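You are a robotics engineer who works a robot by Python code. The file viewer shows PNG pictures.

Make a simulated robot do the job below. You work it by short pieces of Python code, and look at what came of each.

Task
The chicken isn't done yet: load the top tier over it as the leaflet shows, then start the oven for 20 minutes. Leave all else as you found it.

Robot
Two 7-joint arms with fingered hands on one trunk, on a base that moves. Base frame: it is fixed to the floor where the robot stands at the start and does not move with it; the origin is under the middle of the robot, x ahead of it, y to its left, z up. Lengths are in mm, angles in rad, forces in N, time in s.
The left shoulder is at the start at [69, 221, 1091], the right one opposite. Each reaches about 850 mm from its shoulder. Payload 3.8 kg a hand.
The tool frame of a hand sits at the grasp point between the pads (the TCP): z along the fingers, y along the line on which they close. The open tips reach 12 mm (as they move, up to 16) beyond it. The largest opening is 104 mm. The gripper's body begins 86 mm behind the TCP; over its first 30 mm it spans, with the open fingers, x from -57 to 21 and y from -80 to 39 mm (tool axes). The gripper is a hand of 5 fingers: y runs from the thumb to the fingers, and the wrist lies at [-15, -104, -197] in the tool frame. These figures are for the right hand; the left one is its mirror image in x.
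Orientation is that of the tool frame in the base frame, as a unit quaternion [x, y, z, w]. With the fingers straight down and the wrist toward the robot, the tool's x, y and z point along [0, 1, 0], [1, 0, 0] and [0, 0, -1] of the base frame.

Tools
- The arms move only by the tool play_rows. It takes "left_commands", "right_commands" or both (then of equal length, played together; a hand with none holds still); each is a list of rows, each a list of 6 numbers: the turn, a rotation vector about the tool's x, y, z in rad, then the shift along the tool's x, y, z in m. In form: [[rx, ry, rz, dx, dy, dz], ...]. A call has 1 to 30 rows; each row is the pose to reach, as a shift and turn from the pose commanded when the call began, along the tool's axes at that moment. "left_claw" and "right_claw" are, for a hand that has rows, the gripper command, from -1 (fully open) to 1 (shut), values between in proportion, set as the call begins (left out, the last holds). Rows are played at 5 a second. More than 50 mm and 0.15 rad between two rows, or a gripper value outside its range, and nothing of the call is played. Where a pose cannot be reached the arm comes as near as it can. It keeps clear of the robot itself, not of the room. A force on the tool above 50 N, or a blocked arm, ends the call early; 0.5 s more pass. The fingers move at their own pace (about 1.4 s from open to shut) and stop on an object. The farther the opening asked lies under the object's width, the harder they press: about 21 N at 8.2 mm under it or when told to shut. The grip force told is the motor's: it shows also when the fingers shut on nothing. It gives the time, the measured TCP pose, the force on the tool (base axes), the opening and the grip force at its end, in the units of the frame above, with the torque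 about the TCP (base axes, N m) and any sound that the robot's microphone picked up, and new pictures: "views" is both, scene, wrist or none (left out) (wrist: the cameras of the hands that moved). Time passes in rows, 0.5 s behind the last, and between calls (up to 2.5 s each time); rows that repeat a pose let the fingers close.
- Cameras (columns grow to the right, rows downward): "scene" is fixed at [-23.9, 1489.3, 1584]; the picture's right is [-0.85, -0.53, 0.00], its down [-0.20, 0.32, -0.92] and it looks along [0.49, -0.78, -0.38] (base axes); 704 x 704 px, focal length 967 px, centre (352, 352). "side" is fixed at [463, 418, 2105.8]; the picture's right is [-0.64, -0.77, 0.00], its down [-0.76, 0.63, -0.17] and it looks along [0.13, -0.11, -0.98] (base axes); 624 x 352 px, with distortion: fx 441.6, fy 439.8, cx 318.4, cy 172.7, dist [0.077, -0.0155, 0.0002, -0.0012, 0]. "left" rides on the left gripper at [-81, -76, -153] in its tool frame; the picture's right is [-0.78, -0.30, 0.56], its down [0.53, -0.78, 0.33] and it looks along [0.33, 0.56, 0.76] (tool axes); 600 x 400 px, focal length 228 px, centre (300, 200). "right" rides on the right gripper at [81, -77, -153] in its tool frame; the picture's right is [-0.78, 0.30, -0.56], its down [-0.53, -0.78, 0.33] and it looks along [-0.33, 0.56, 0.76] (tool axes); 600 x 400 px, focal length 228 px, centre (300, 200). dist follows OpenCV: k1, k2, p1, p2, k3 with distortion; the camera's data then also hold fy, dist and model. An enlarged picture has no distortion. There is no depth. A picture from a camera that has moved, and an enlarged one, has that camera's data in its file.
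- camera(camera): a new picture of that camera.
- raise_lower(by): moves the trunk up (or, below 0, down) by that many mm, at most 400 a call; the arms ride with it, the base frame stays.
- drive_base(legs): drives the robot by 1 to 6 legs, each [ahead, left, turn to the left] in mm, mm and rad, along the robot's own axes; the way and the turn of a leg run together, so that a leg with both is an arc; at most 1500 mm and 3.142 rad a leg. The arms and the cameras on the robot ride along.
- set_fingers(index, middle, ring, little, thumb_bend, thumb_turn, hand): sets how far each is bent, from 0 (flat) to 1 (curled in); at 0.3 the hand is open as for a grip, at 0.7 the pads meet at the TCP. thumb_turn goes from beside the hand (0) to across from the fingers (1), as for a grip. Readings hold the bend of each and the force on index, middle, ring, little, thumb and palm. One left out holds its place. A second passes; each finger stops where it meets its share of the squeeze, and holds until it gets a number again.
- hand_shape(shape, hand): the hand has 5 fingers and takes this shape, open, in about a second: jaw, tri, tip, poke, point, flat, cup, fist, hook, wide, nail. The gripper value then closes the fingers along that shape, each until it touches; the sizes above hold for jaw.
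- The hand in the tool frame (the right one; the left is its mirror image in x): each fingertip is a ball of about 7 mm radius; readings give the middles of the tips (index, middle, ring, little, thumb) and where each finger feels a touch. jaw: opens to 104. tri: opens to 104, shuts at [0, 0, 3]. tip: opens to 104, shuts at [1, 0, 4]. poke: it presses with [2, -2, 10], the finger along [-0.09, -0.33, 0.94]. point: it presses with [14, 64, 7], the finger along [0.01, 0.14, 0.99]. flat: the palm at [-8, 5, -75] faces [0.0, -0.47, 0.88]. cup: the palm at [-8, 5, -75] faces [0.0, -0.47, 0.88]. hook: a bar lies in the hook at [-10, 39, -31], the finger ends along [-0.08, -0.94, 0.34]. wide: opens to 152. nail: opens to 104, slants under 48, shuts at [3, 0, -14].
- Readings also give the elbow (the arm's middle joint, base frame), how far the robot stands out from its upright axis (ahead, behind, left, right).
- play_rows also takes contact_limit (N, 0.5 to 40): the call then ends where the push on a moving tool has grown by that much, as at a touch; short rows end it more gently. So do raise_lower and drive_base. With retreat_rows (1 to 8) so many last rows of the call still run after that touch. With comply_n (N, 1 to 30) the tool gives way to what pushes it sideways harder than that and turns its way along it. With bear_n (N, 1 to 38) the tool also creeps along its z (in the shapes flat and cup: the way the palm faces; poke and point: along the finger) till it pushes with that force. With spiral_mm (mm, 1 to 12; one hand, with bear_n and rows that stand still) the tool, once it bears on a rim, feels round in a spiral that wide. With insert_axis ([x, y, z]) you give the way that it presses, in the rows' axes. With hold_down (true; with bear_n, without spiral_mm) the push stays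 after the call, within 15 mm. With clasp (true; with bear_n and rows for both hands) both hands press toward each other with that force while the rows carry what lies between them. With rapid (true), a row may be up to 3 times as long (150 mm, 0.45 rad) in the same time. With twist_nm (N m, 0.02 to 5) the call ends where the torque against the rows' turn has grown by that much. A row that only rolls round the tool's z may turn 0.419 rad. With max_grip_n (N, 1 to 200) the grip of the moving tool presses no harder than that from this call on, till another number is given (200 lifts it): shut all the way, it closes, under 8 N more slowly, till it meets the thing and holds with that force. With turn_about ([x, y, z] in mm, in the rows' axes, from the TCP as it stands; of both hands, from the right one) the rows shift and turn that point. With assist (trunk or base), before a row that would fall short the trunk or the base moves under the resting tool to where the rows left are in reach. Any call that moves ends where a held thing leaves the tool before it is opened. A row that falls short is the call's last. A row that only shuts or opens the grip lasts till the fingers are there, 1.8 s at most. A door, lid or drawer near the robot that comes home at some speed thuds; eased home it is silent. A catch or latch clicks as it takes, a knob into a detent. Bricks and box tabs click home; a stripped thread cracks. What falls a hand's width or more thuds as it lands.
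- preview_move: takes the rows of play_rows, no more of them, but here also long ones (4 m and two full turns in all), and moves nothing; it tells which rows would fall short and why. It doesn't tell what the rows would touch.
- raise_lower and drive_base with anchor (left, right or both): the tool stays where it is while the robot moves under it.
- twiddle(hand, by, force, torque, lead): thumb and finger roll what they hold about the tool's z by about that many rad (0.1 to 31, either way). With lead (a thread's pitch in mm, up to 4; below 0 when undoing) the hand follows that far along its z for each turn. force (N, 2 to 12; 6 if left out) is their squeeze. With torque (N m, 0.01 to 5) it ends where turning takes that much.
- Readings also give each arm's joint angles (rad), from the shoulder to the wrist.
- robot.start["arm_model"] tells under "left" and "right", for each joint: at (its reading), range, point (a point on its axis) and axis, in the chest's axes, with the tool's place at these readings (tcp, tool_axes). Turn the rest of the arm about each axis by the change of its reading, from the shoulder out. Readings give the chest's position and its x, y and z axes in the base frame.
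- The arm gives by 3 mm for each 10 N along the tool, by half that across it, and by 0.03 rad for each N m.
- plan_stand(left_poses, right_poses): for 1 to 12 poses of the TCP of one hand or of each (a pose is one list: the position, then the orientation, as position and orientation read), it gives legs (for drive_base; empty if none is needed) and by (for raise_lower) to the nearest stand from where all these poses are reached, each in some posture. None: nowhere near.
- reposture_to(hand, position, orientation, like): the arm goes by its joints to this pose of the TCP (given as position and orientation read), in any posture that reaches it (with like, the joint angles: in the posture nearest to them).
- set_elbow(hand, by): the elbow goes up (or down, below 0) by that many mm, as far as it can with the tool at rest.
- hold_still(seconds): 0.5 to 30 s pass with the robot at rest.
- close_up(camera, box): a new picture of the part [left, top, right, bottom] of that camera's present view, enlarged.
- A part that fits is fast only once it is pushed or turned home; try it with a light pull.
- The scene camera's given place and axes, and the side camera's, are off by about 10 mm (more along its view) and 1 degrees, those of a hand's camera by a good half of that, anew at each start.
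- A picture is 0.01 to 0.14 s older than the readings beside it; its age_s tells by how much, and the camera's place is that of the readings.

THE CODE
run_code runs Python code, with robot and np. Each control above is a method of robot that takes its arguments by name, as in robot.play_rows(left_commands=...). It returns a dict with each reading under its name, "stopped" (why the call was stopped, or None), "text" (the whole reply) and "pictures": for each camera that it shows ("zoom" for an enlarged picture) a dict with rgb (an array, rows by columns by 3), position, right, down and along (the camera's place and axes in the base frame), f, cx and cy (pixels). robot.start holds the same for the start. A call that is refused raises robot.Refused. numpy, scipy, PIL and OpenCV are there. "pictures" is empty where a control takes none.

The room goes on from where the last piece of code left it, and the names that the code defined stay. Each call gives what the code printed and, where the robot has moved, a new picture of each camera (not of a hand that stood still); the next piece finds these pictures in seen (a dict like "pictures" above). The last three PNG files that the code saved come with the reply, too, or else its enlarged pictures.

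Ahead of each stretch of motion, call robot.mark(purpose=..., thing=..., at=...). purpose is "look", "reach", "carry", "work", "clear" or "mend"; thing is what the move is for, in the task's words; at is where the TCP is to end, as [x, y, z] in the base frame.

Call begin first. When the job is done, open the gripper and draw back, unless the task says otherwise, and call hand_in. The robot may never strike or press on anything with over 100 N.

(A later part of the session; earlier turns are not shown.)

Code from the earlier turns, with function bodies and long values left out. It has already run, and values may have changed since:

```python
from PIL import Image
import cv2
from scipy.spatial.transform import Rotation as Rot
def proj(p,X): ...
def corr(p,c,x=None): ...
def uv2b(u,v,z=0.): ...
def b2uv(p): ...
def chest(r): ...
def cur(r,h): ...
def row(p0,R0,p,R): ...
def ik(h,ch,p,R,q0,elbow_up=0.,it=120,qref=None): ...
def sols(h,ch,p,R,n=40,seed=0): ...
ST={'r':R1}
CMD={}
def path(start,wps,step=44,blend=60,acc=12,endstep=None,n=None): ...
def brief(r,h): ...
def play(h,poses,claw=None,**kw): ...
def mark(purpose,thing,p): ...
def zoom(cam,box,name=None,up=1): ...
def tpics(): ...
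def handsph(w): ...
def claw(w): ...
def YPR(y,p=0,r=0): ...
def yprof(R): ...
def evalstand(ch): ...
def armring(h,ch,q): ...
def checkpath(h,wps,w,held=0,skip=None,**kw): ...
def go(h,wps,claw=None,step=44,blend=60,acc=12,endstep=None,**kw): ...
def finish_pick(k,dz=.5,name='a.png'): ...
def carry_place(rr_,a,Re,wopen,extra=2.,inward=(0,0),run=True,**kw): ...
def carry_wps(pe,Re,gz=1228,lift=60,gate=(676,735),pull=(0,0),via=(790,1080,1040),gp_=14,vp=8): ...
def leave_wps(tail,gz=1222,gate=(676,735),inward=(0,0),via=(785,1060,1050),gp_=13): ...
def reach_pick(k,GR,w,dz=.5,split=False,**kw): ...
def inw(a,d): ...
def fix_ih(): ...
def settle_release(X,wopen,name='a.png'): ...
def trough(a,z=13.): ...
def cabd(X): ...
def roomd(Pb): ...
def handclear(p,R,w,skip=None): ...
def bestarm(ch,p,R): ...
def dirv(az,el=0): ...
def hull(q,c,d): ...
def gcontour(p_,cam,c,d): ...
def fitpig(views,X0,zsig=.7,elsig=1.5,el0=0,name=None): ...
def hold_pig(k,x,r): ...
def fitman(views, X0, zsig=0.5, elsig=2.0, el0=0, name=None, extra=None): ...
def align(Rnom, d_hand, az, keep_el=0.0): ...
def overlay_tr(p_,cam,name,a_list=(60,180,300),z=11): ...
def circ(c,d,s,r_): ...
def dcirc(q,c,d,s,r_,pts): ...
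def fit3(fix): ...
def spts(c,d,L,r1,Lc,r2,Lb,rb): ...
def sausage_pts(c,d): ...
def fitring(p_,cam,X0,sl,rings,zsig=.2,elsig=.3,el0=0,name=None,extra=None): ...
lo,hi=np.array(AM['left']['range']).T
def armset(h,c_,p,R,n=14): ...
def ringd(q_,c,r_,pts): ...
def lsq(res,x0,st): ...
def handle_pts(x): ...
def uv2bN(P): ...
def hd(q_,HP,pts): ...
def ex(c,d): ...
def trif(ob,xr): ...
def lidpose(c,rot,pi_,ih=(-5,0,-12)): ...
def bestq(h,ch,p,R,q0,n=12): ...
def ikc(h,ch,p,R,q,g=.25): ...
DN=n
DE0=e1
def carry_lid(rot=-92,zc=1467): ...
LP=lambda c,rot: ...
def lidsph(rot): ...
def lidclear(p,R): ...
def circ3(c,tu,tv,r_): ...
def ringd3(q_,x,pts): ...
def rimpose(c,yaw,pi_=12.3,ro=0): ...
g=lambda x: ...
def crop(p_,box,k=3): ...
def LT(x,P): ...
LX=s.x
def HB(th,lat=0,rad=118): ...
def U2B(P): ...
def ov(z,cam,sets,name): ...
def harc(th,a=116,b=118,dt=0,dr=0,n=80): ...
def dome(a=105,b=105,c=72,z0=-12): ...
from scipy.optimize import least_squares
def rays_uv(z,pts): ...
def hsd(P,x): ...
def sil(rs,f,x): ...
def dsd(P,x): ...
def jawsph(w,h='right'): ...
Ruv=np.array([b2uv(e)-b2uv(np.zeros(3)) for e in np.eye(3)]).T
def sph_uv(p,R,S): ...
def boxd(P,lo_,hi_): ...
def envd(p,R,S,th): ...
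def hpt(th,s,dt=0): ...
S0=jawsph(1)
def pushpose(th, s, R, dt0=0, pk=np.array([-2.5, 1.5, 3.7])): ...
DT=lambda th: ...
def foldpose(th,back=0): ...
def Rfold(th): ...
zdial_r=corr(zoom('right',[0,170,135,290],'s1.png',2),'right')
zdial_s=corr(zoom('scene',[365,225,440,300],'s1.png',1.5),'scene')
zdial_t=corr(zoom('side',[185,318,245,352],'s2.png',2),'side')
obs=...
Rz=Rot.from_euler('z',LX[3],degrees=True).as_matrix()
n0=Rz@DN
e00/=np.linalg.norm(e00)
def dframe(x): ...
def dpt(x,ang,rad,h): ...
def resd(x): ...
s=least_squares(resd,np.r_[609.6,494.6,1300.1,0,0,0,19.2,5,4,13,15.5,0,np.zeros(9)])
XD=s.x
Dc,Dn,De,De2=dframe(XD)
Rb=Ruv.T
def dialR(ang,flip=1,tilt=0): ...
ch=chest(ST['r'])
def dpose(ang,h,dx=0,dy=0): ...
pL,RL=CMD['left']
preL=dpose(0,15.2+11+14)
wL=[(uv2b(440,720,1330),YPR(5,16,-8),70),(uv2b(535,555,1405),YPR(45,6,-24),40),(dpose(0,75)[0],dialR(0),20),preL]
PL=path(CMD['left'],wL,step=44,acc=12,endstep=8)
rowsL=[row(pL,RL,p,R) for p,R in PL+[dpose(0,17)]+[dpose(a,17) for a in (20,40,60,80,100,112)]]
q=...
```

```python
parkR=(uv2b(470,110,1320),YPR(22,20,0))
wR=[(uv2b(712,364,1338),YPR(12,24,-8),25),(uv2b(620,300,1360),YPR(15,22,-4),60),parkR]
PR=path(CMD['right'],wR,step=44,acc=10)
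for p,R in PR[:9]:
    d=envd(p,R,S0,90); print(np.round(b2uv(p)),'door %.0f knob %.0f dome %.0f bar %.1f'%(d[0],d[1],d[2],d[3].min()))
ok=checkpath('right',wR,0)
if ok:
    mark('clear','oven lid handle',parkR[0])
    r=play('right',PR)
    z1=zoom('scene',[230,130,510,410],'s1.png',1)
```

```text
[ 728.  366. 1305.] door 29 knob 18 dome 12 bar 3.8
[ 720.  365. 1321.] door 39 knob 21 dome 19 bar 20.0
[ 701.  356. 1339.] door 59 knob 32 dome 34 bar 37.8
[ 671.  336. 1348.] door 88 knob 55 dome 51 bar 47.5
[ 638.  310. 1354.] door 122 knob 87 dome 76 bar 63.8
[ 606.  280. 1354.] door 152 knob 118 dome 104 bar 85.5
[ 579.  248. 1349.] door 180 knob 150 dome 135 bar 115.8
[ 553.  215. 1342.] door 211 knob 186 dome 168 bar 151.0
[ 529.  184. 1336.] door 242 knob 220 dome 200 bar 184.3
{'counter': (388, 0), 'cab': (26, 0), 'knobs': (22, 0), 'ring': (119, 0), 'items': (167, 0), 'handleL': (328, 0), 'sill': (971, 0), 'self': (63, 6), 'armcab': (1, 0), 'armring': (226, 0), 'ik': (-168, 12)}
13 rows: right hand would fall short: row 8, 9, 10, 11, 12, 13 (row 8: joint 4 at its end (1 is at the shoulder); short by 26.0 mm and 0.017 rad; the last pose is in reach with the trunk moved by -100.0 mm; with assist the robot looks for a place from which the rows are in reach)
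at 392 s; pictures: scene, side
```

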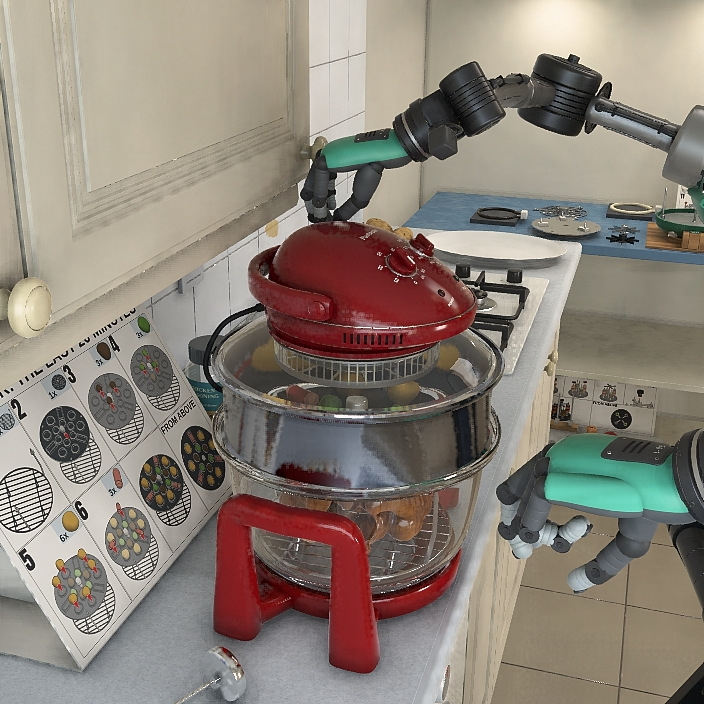

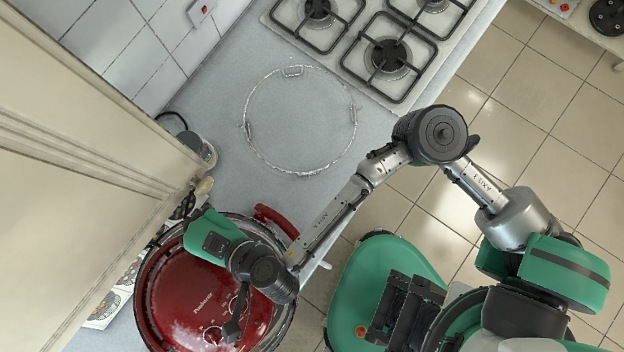

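```python
parkR=(uv2b(645,185,1335),YPR(14,18,0))
wR=[(uv2b(712,364,1338),YPR(12,24,-8),25),(uv2b(660,300,1352),YPR(13,21,-4),50),parkR]
PR=path(CMD['right'],wR,step=44,acc=10)
for p,R in PR:
    d=envd(p,R,S0,90); print(np.round(b2uv(p)),'door %.0f knob %.0f dome %.0f bar %.1f'%(d[0],d[1],d[2],d[3].min()))
ok=checkpath('right',wR,0)
if ok:
    mark('clear','oven lid handle',parkR[0])
    r=play('right',PR)
    z1=zoom('scene',[230,130,510,410],'s1.png',1)
```

```text
[ 729.  366. 1304.] door 29 knob 18 dome 11 bar 3.0
[ 721.  365. 1319.] door 38 knob 20 dome 18 bar 17.4
[ 708.  357. 1337.] door 53 knob 27 dome 32 bar 35.0
[ 687.  333. 1345.] door 73 knob 40 dome 51 bar 45.5
[ 667.  300. 1348.] door 91 knob 56 dome 77 bar 63.0
[ 656.  268. 1347.] door 101 knob 70 dome 103 bar 82.9
[ 652.  240. 1343.] door 108 knob 85 dome 125 bar 103.5
[ 649.  217. 1340.] door 117 knob 98 dome 144 bar 121.9
[ 647.  201. 1337.] door 126 knob 109 dome 159 bar 136.2
[ 646.  190. 1336.] door 133 knob 117 dome 169 bar 145.9
[ 645.  185. 1335.] door 136 knob 121 dome 173 bar 150.5
{'counter': (387, 0), 'cab': (25, 0), 'knobs': (21, 0), 'ring': (118, 0), 'items': (166, 0), 'handleL': (327, 0), 'sill': (971, 0), 'self': (146, 4), 'armcab': (0, 0), 'armring': (226, 0), 'ik': (0, 9)}
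10 rows: every row is in reach
right t 394.8 uvz [ 643.8  187.4 1336.9] F [-0.6, 0.7, -0.3] T [0.04, 0.0, 0.0] w 0.0 g 20.9 ff [0.0, 0.0, 0.0, 0.0, 0.1, 0.1] 
   q [1.941, 1.183, -1.41, 2.283, 1.155, -1.396, 1.089] elbow [ 409. -165. 1390.] chest [ 143.  269. 1337.] stopped None
   > right joints allow a turn about the tool's z of: [2.094, -3.84]
   > stops so far: 2
at 395 s; pictures: scene, right, side, s1.png
```

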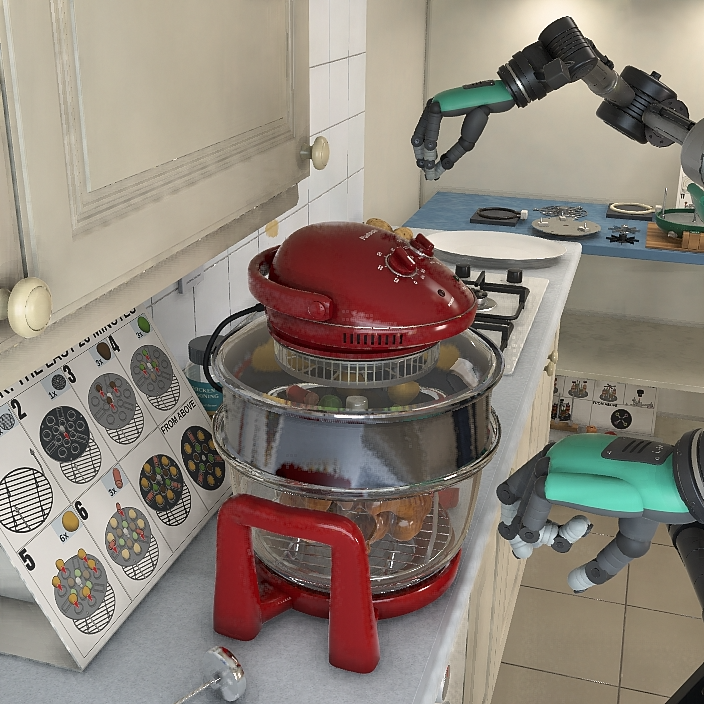

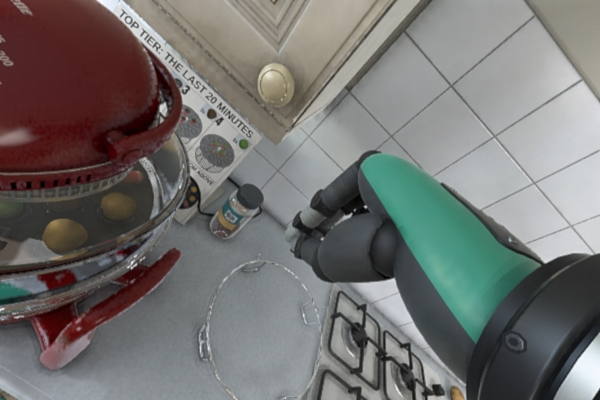

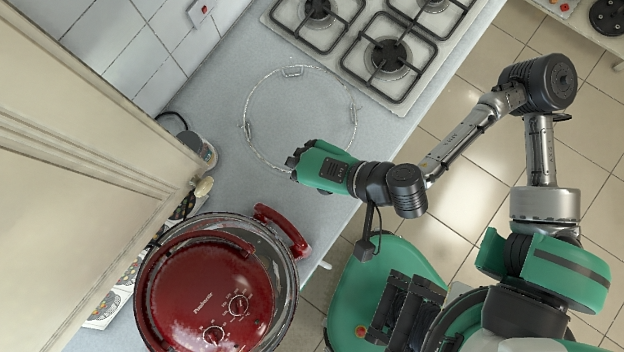

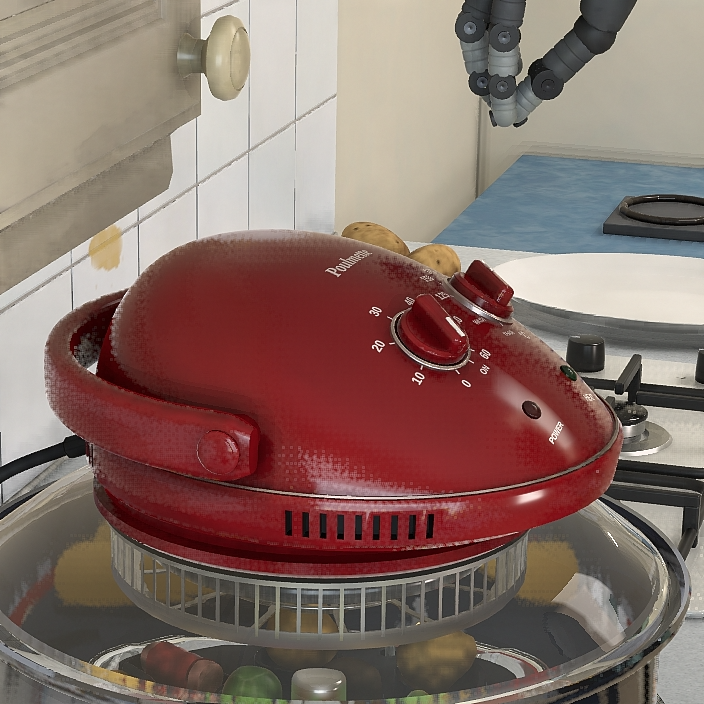

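```python
preL=dpose(0,15.2+11+8)
wL=[(uv2b(440,720,1330),YPR(5,16,-8),70),(uv2b(535,555,1400),YPR(45,6,-24),40),(dpose(0,70)[0],dialR(0),20),preL]
PL=path(CMD['left'],wL,step=44,acc=12,endstep=8)
SL=handsph(24)
for p,R in PL:
    d=envd(p,R,SL,90); print(np.round(b2uv(p)),'door %.0f dome %.0f'%(d[0],d[2]),end=' | ')
print()
ok=checkpath('left',wL,24,endstep=8)
rowsL=[row(*CMD['left'],p,R) for p,R in PL]
if ok:
    mark('reach','oven timer knob',preL[0])
    r=play('left',PL,claw=claw(24),max_grip_n=16,right_commands=[[0]*6]*len(PL),right_claw=claw(45))
    zl=corr(zoom('left',[210,160,390,280],'s0.png',2),'left')
    z1=corr(zoom('scene',[345,195,465,315],'s1.png',1.5),'scene')
```

```text
[ 412.  824. 1207.] door 347 dome 301 | [ 415.  811. 1222.] door 340 dome 289 | [ 420.  792. 1245.] door 330 dome 272 | [ 427.  766. 1276.] door 319 dome 250 | [ 437.  738. 1305.] door 309 dome 227 | [ 449.  708. 1330.] door 296 dome 204 | [ 464.  679. 1347.] door 282 dome 182 | [ 480.  651. 1359.] door 267 dome 160 | [ 496.  623. 1371.] door 252 dome 141 | [ 512.  596. 1383.] door 238 dome 126 | [ 528.  568. 1392.] door 224 dome 113 | [ 546.  545. 1388.] door 209 dome 93 | [ 562.  528. 1375.] door 194 dome 71 | [ 576.  515. 1360.] door 182 dome 50 | [ 587.  507. 1344.] door 172 dome 31 | [ 592.  504. 1333.] door 167 dome 19 | [ 595.  503. 1328.] door 164 dome 13 | 
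{'counter': (287, 0), 'cab': (167, 16), 'knobs': (240, 16), 'ring': (146, 16), 'items': (187, 16), 'handleL': (204, 0), 'sill': (498, 0), 'self': (115, 13), 'armcab': (169, 16), 'armring': (266, 16), 'ik': (-1, 14)}
17 rows: every row is in reach
left t 398.5 uvz [ 593.1  500.7 1328.3] F [-0.9, -0.6, -0.3] T [-0.01, 0.01, 0.0] w 25.2 g 0.0 ff [0.0, 0.0, 0.1, 0.0, 0.0, 0.0] 
   q [-0.274, 2.508, 0.719, 2.175, 1.566, -1.094, 2.295] elbow [ 193.  666. 1567.] chest [ 144.  269. 1337.] stopped None
   > left joints allow a turn about the tool's z of: [1.222, -1.047]
   > right joints allow a turn about the tool's z of: [2.094, -3.84]
   > stops so far: 2
at 399 s; pictures: scene, right, left, side, s0.png, s1.png
```

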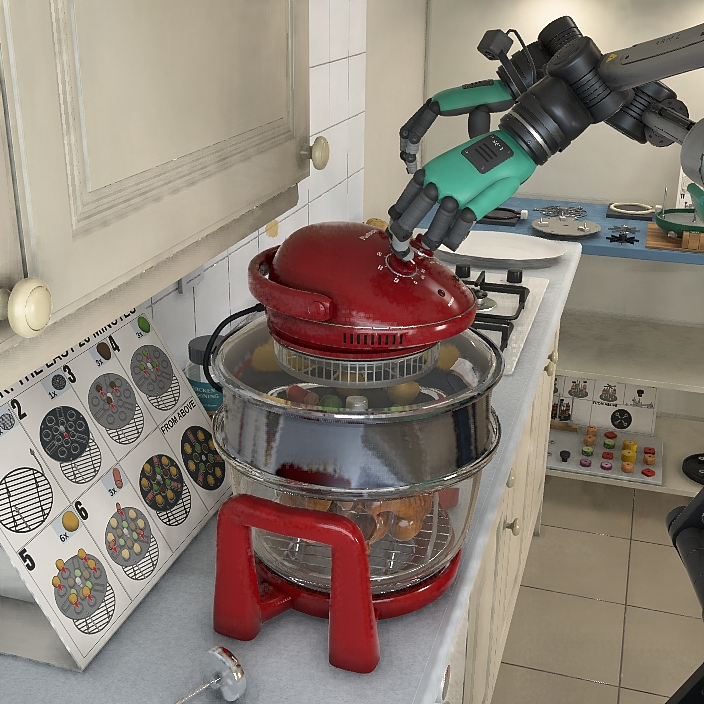

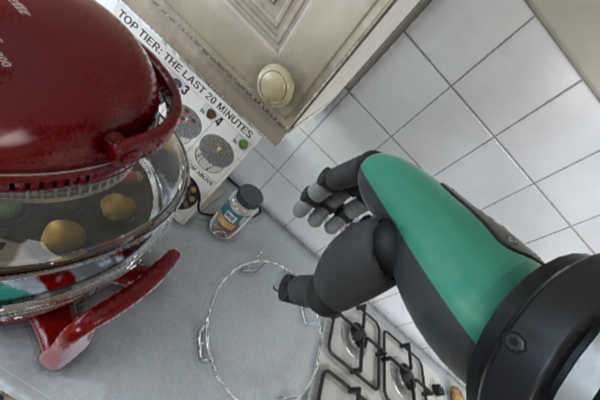

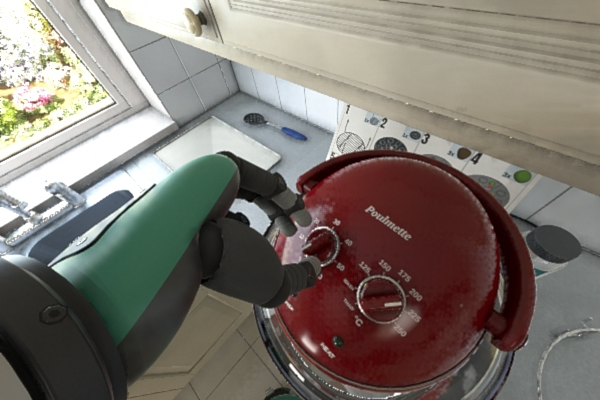

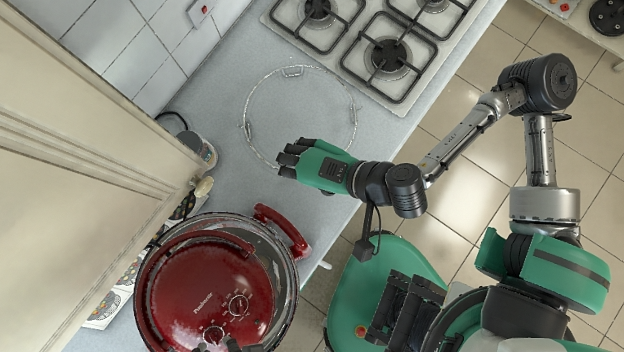

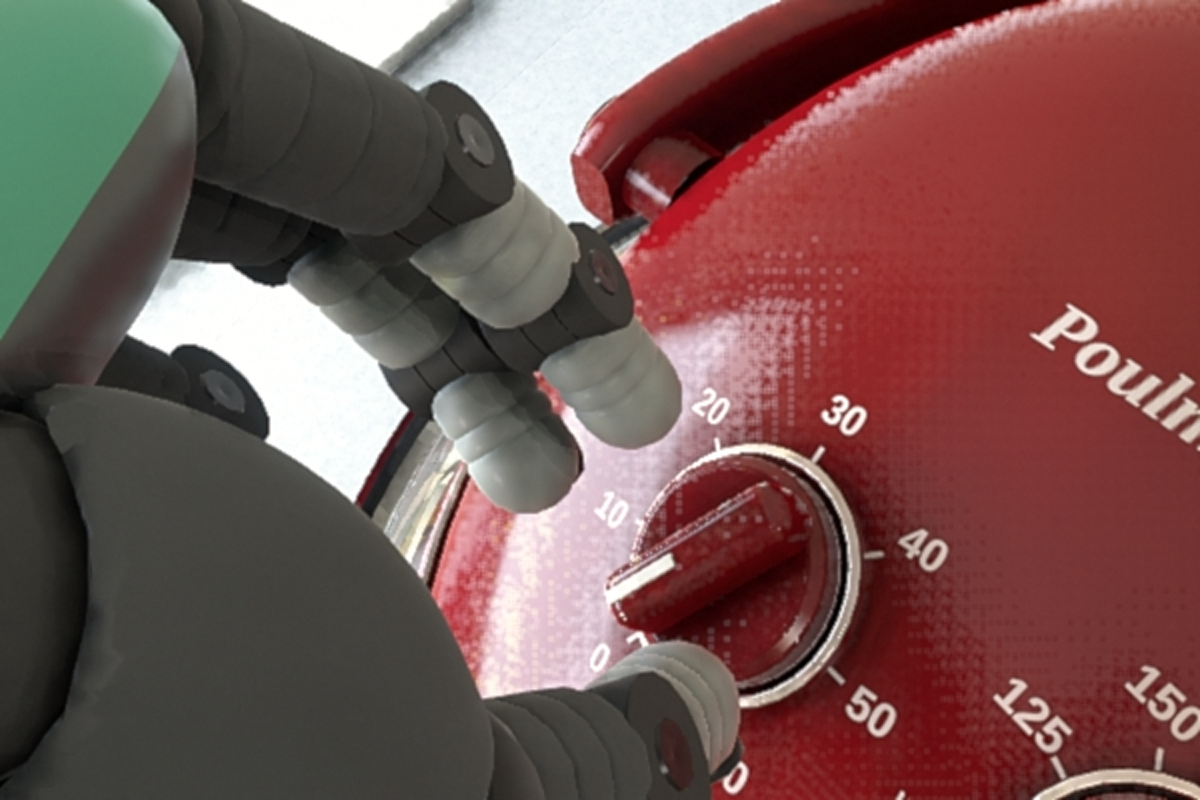

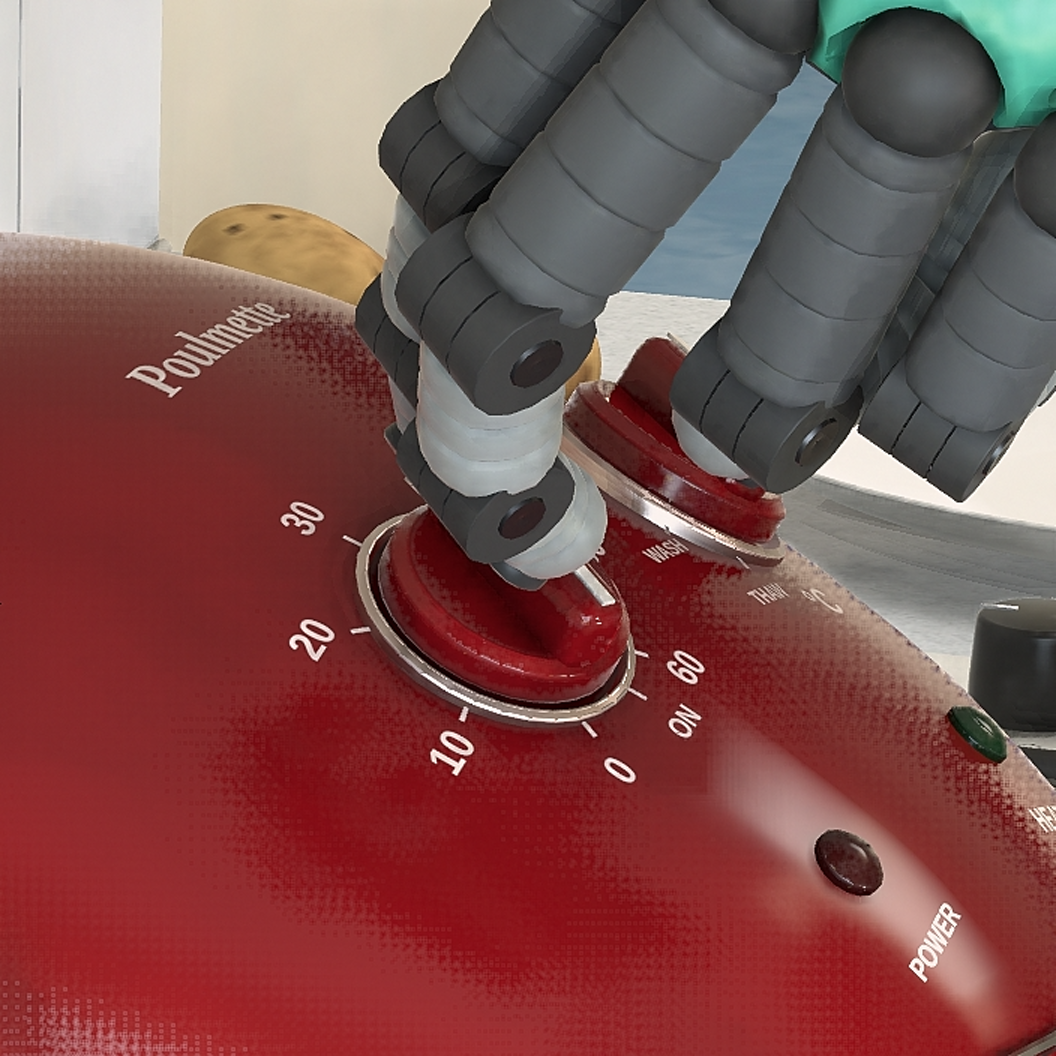

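```python
r=ST['r']; pm,Rm=cur(r,'left'); T=np.array(r['left_fingertips']); print(T)
for nm,z,pts in (('left',zl,{0:(634,402),1:(528,463),4:(684,697)}),('scene',z1,{1:(553,525)})):
    for i,px in pts.items():
        Pb=pm+Rm@T[i]; dist=(Pb-np.array(z['position']))@np.array(z['along'])
        print(nm,i,np.round(proj(z,Pb)[:2]),px,'mm/px',round(dist/z['f'],3))
oL={20:(717,445),30:(819,453),40:(874,555),50:(836,675),10:(640,522),'pi':(672,560),'po':(609,596)}
oS={0:(591,729),10:(464,714),20:(361,630),30:(352,540),60:(642,654),'po':(609,602)}
def mp(k,x=XD): return dpt(x,x[11],x[8],x[10]) if k=='pi' else dpt(x,x[11],x[9],x[10]) if k=='po' else dpt(x,k*x[7],x[6],0)
for z,o in ((zl,oL),(z1,oS)):
    for k,px in o.items(): print(k,np.round(proj(z,U2B(mp(k)))[:2]),px)
def rs(sh):
    out=[]
    for z,o,w in ((zl,oL,1),(z1,oS,0.4)):
        for k,px in o.items():
            Pb=U2B(mp(k)+sh); dist=(Pb-np.array(z['position']))@np.array(z['along'])
            out+=list((np.array(proj(z,Pb)[:2])-px)*dist/z['f']*w)
    return np.array(out)
s=least_squares(rs,np.zeros(3)); print('shift',np.round(s.x,2),np.round(s.fun,1))
print('dial centre in tool (model)',np.round(Rm.T@(U2B(Dc)-pm),1),' (fit)',np.round(Rm.T@(U2B(Dc+s.x)-pm),1))
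print('rot err deg',np.round(np.degrees(Rot.from_matrix(Rm.T@dialR(0)).as_rotvec()),2))
rows=[row(*CMD['left'],*dpose(0,17))]+[row(*CMD['left'],*dpose(a,17)) for a in np.arange(4,117,4)]
print(robot.preview_move(left_commands=rows)['text'])
```

```text
[[ -7.8  18.7   4.3]
 [  7.8  18.4   4.7]
 [ 25.   -6.8 -55. ]
 [ 36.   -7.7 -61.7]
 [  0.9 -20.2   3. ]]
left 0 [644. 408.] (634, 402) mm/px 0.128
left 1 [553. 471.] (528, 463) mm/px 0.131
left 4 [684. 724.] (684, 697) mm/px 0.114
scene 1 [535. 517.] (553, 525) mm/px 0.114
20 [728. 463.] (717, 445)
30 [827. 473.] (819, 453)
40 [882. 572.] (874, 555)
50 [843. 690.] (836, 675)
10 [652. 540.] (640, 522)
pi [685. 578.] (672, 560)
po [621. 616.] (609, 596)
0 [587. 750.] (591, 729)
10 [463. 733.] (464, 714)
20 [358. 649.] (361, 630)
30 [349. 560.] (352, 540)
60 [637. 672.] (642, 654)
po [607. 621.] (609, 602)
shift [0.   1.7  3.28] [ 0.1  0.2 -0.2  0.3 -0.2 -0.1 -0.4 -0.2  0.1  0.2  0.2  0.  -0.1  0.3 -0.3 -0.1 -0.2 -0.2 -0.3 -0.2 -0.3 -0.1 -0.4 -0.2 -0.2 -0.2]
dial centre in tool (model) [-0.2  2.7 35. ]  (fit) [-1.   4.3 31.7]
rot err deg [-0.09  0.02  0.  ]
every row is in reach
left fingertips at the last pose, as now bent (base frame): [[457.0, 620.0, 1316.0], [467.0, 632.0, 1319.0], [432.0, 668.0, 1364.0], [435.0, 678.0, 1372.0], [437.0, 651.0, 1302.0]]
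at 399 s; pictures: scene, side
```

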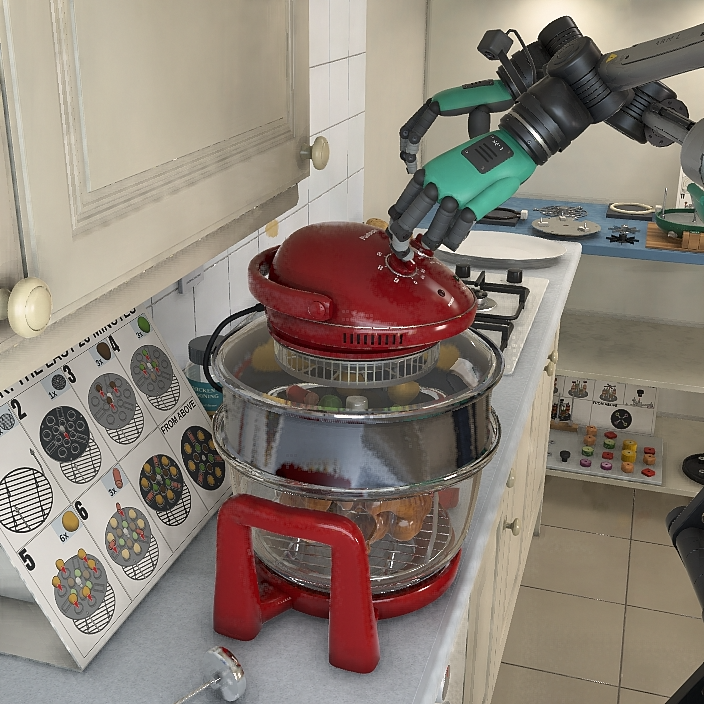

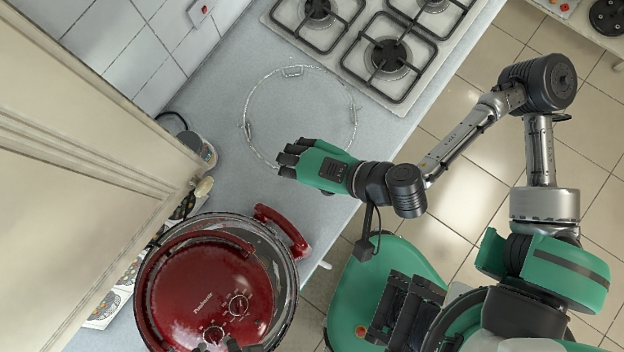

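```python
for nm,z in (('s0.png',zl),('s1.png',z1)):
    im=z['rgb'].copy()
    for i in (0,1,4):
        Pb=pm+Rm@T[i]; dist=(Pb-np.array(z['position']))@np.array(z['along']); x,y=proj(z,Pb)[:2]
        cv2.circle(im,(int(x),int(y)),int(7*z['f']/dist),(0,255,0),1)
    for rad,hh,col in ((14.7,0,(255,255,0)),(12.8,6.2,(0,255,255))):
        for a in range(0,360,6):
            x,y=proj(z,U2B(dpt(XD,a,rad,hh)+s.x))[:2]; cv2.circle(im,(int(x),int(y)),1,col,-1)
    for hh in (6.2,13.2):
        for l in np.arange(-13,14,1.):
            for w in (-4,4):
                x,y=proj(z,U2B(Dc+s.x+l*De+w*De2+hh*Dn))[:2]; cv2.circle(im,(int(x),int(y)),1,(255,255,255),-1)
    im=im[300:800,400:1000] if nm=='s0.png' else im[380:780,300:780]
    Image.fromarray(cv2.resize(im,None,fx=2,fy=2,interpolation=cv2.INTER_CUBIC)).save(nm)
```

```text
at 399 s; pictures: s0.png, s1.png
```

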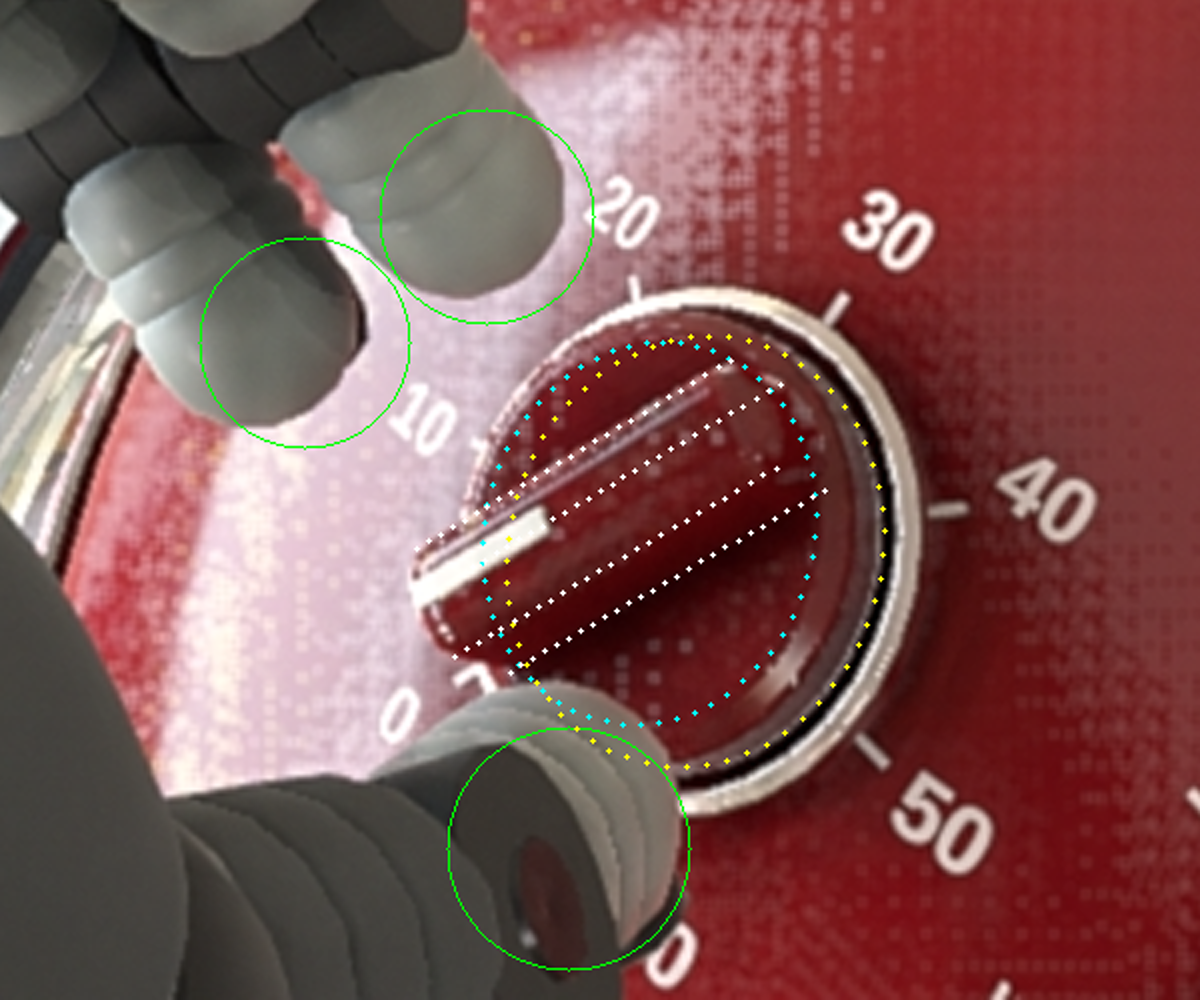

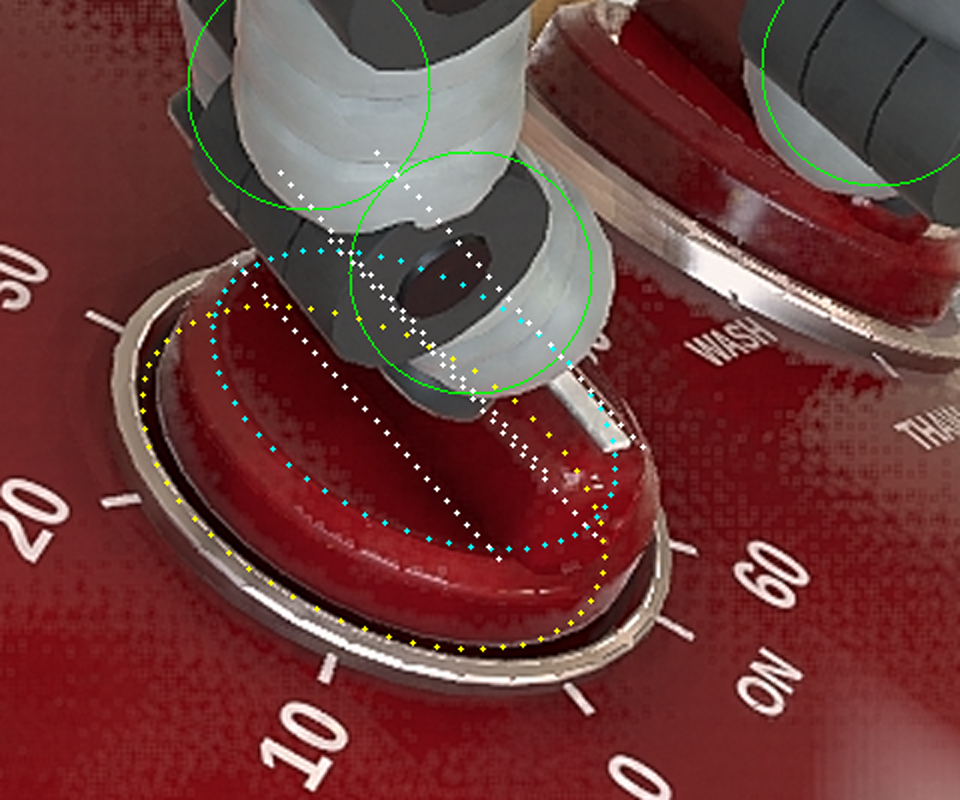

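```python
Dc2=b2uv(pm+Rm@np.array([0,3.0,32.7])); print(np.round(Dc2-Dc,1))
def dp2(ang,h,tilt=-3,dy=0.4):
    R=dialR(ang,tilt=tilt); return U2B(Dc2+h*Dn)+R@np.array([0,dy,0]),R
offL=CMD['left'][0]-pm; print(np.round(Rm.T@offL,1))
P=[dp2(0,h,t) for h,t in ((30,-1.5),(26.5,-3),(23,-3),(20,-3),(18.2,-3),(17.2,-3))]
P=[(p+offL,R) for p,R in P]
mark('reach','oven timer knob',dp2(0,17.2)[0])
r=play('left',P,claw=claw(15),contact_limit=3)
pm,Rm=cur(r,'left'); print('dial in tool',np.round(Rm.T@(U2B(Dc2)-pm),1),r['left_fingertips'])
zl=corr(zoom('left',[250,180,370,260],'s0.png',2),'left')
z1=corr(zoom('scene',[360,210,450,300],'s1.png',1.5),'scene')
```

```text
[-1.   0.9  1.9]
[-0.2  2.7  0.8]
left t 401.3 uvz [ 601.2  499.7 1316. ] F [-0.2, -0.6, 1.4] T [-0.02, 0.03, -0.02] w 14.1 g 0.0 ff [0.0, 0.1, 0.1, 0.0, 2.1, 0.0] 
   q [-0.445, 2.454, 0.852, 2.175, 1.414, -1.23, 2.36] elbow [ 225.  684. 1546.] chest [ 143.  269. 1336.] stopped stopped in row 6 (left hand): the force on the tool changed by as much as was asked; the commanded pose now lies on the row's line, as far along as the tool got
   > left joints allow a turn about the tool's z of: [1.396, -1.047]
   > stops so far: 2
   > stopped in row 6 (left hand): the force on the tool changed by as much as was asked; the commanded pose now lies on the row's line, as far along as the tool got
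dial in tool [ 0.4 -0.9 18.2] [[-7.9, 15.0, 4.5], [9.3, 14.6, 3.6], [25.0, -6.8, -55.0], [36.8, -8.5, -61.1], [0.6, -15.3, 2.9]]
at 401 s; pictures: scene, left, side, s0.png, s1.png
```

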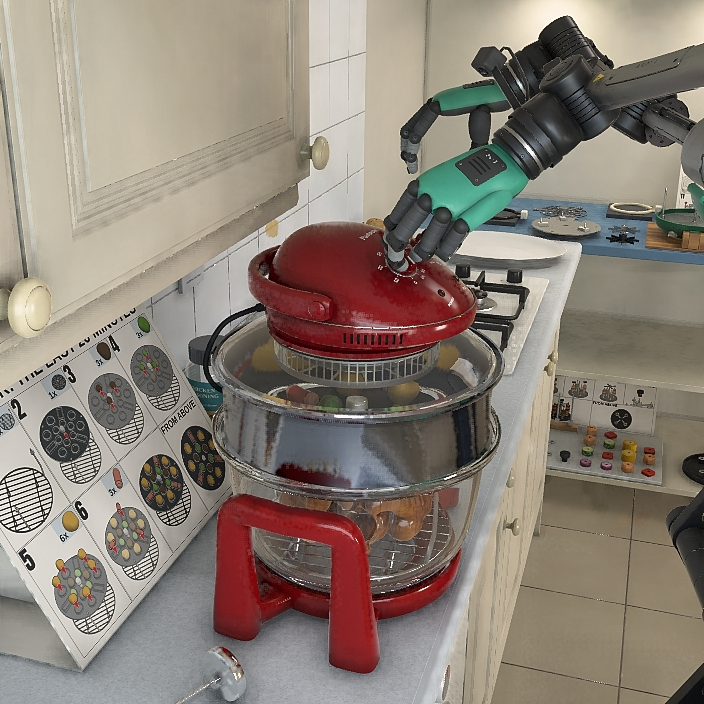

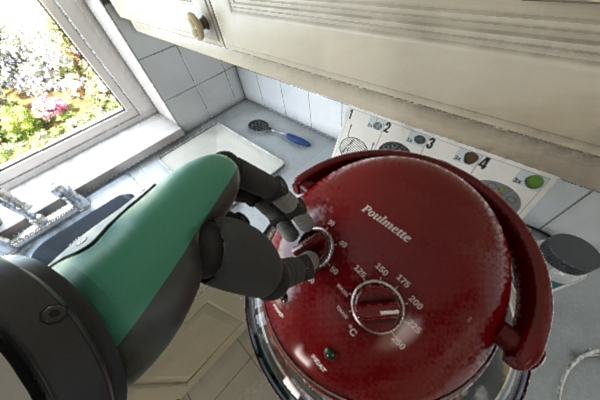

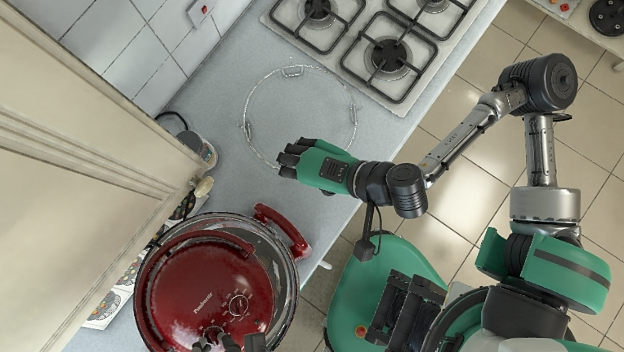

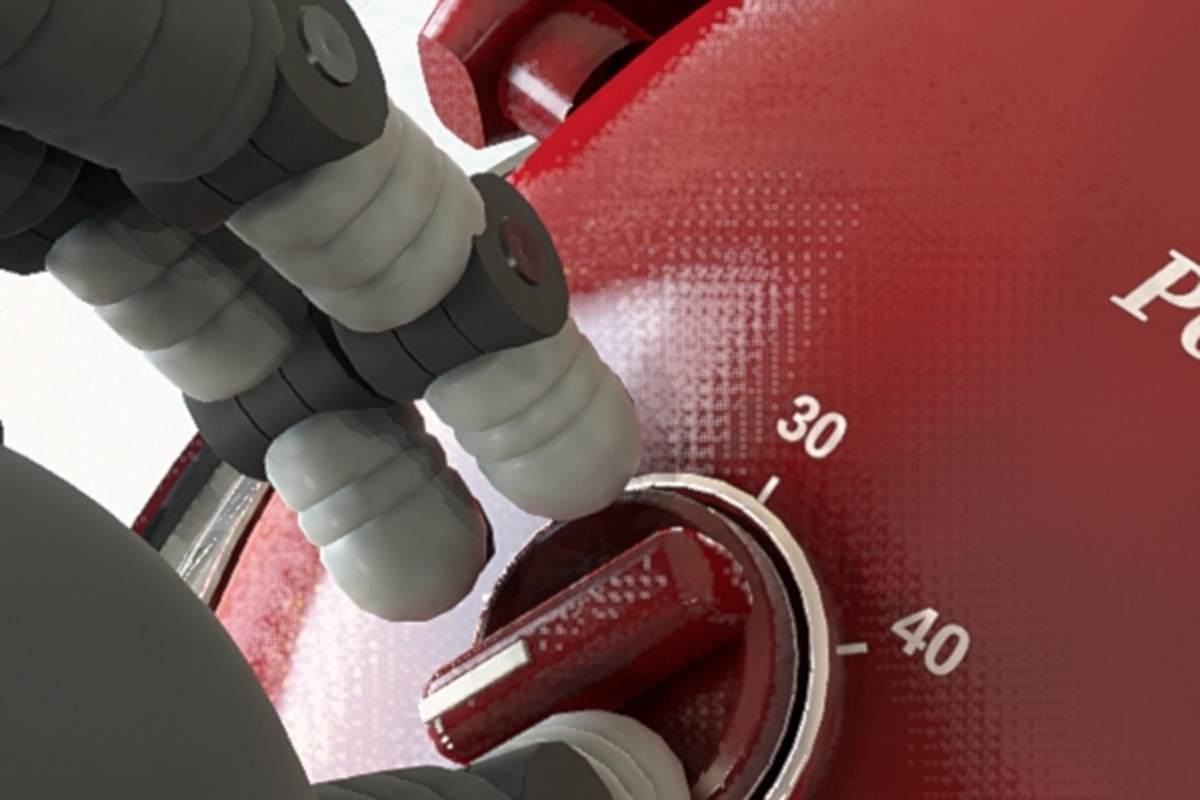

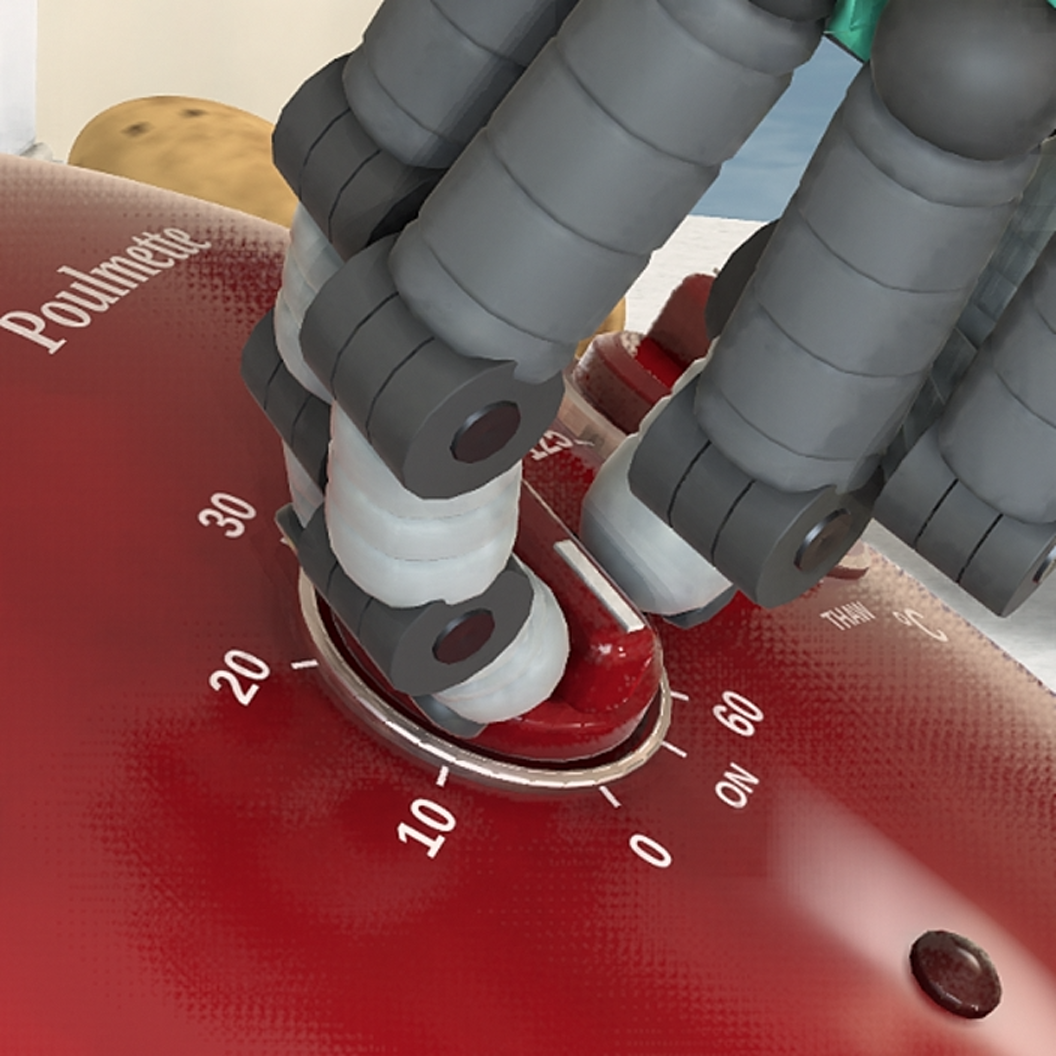

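```python
mark('work','oven timer knob',dp2(0,18)[0])
r=robot.play_rows(left_commands=[[0]*6],left_claw=1,max_grip_n=14); ST['r']=r; brief(r,'left'); print(r['left_fingertips'])
def turnrows(angs,Rm,piv,shift=np.zeros(3)):
    ax=Rm.T@(Rb@(-Dn)); out=[]
    for i,a in enumerate(angs):
        rv=ax*np.radians(a); d=piv-Rot.from_rotvec(rv).apply(piv)+shift*min(1,(i+1)/4)
        out.append([float(v) for v in np.r_[rv,d/1000]])
    return out
pm,Rm=cur(r,'left'); R_grip=Rm.copy(); p_grip=pm.copy()
Tt=np.array(r['left_fingertips']); piv=Rm.T@(U2B(Dc2+14*Dn)-pm); print('pivot',piv,'finger mid',((Tt[0]+Tt[1])/2+Tt[4])/2)
okgrip=r['left_grip_width']>3 and min(r['left_finger forces'][4],r['left_finger forces'][0]+r['left_finger forces'][1])>3
print(okgrip)
if okgrip:
    r=robot.play_rows(left_commands=turnrows([2,6,11,17,23,29,35,41,46,50],Rm,piv)); ST['r']=r; brief(r,'left')
    pm,Rm=cur(r,'left'); print('turned',np.degrees(Rot.from_matrix(R_grip.T@Rm).as_rotvec()),'dial in tool',np.round(Rm.T@(U2B(Dc2+14*Dn)-pm),1),'F tool',np.round(Rm.T@np.array(r['left_ft_force']),1),r['left_fingertips'])
zl=corr(zoom('left',[250,180,370,260],'s0.png',2),'left')
z1=corr(zoom('scene',[360,210,470,320],'s1.png',1.5),'scene')
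```

```text
left t 402.2 uvz [ 601.1  500.4 1316. ] F [-1.7, -2.2, 2.2] T [-0.08, 0.04, -0.07] w 6.8 g 4.8 ff [1.8, 0.9, 0.0, 0.0, 5.4, 0.0] 
   q [-0.443, 2.454, 0.852, 2.175, 1.415, -1.23, 2.36] elbow [ 225.  684. 1546.] chest [ 145.  269. 1336.] stopped None
   > left joints allow a turn about the tool's z of: [1.396, -1.047]
   > stops so far: 2
[[-8.9, 8.8, 4.1], [8.7, 10.2, 3.0], [25.3, -6.8, -56.2], [36.8, -7.9, -61.8], [1.3, -13.1, 2.1]]
pivot [-0.024 -0.858  4.431] finger mid [ 0.6   -1.8    2.825]
False
at 402 s; pictures: scene, left, side, s0.png, s1.png
```

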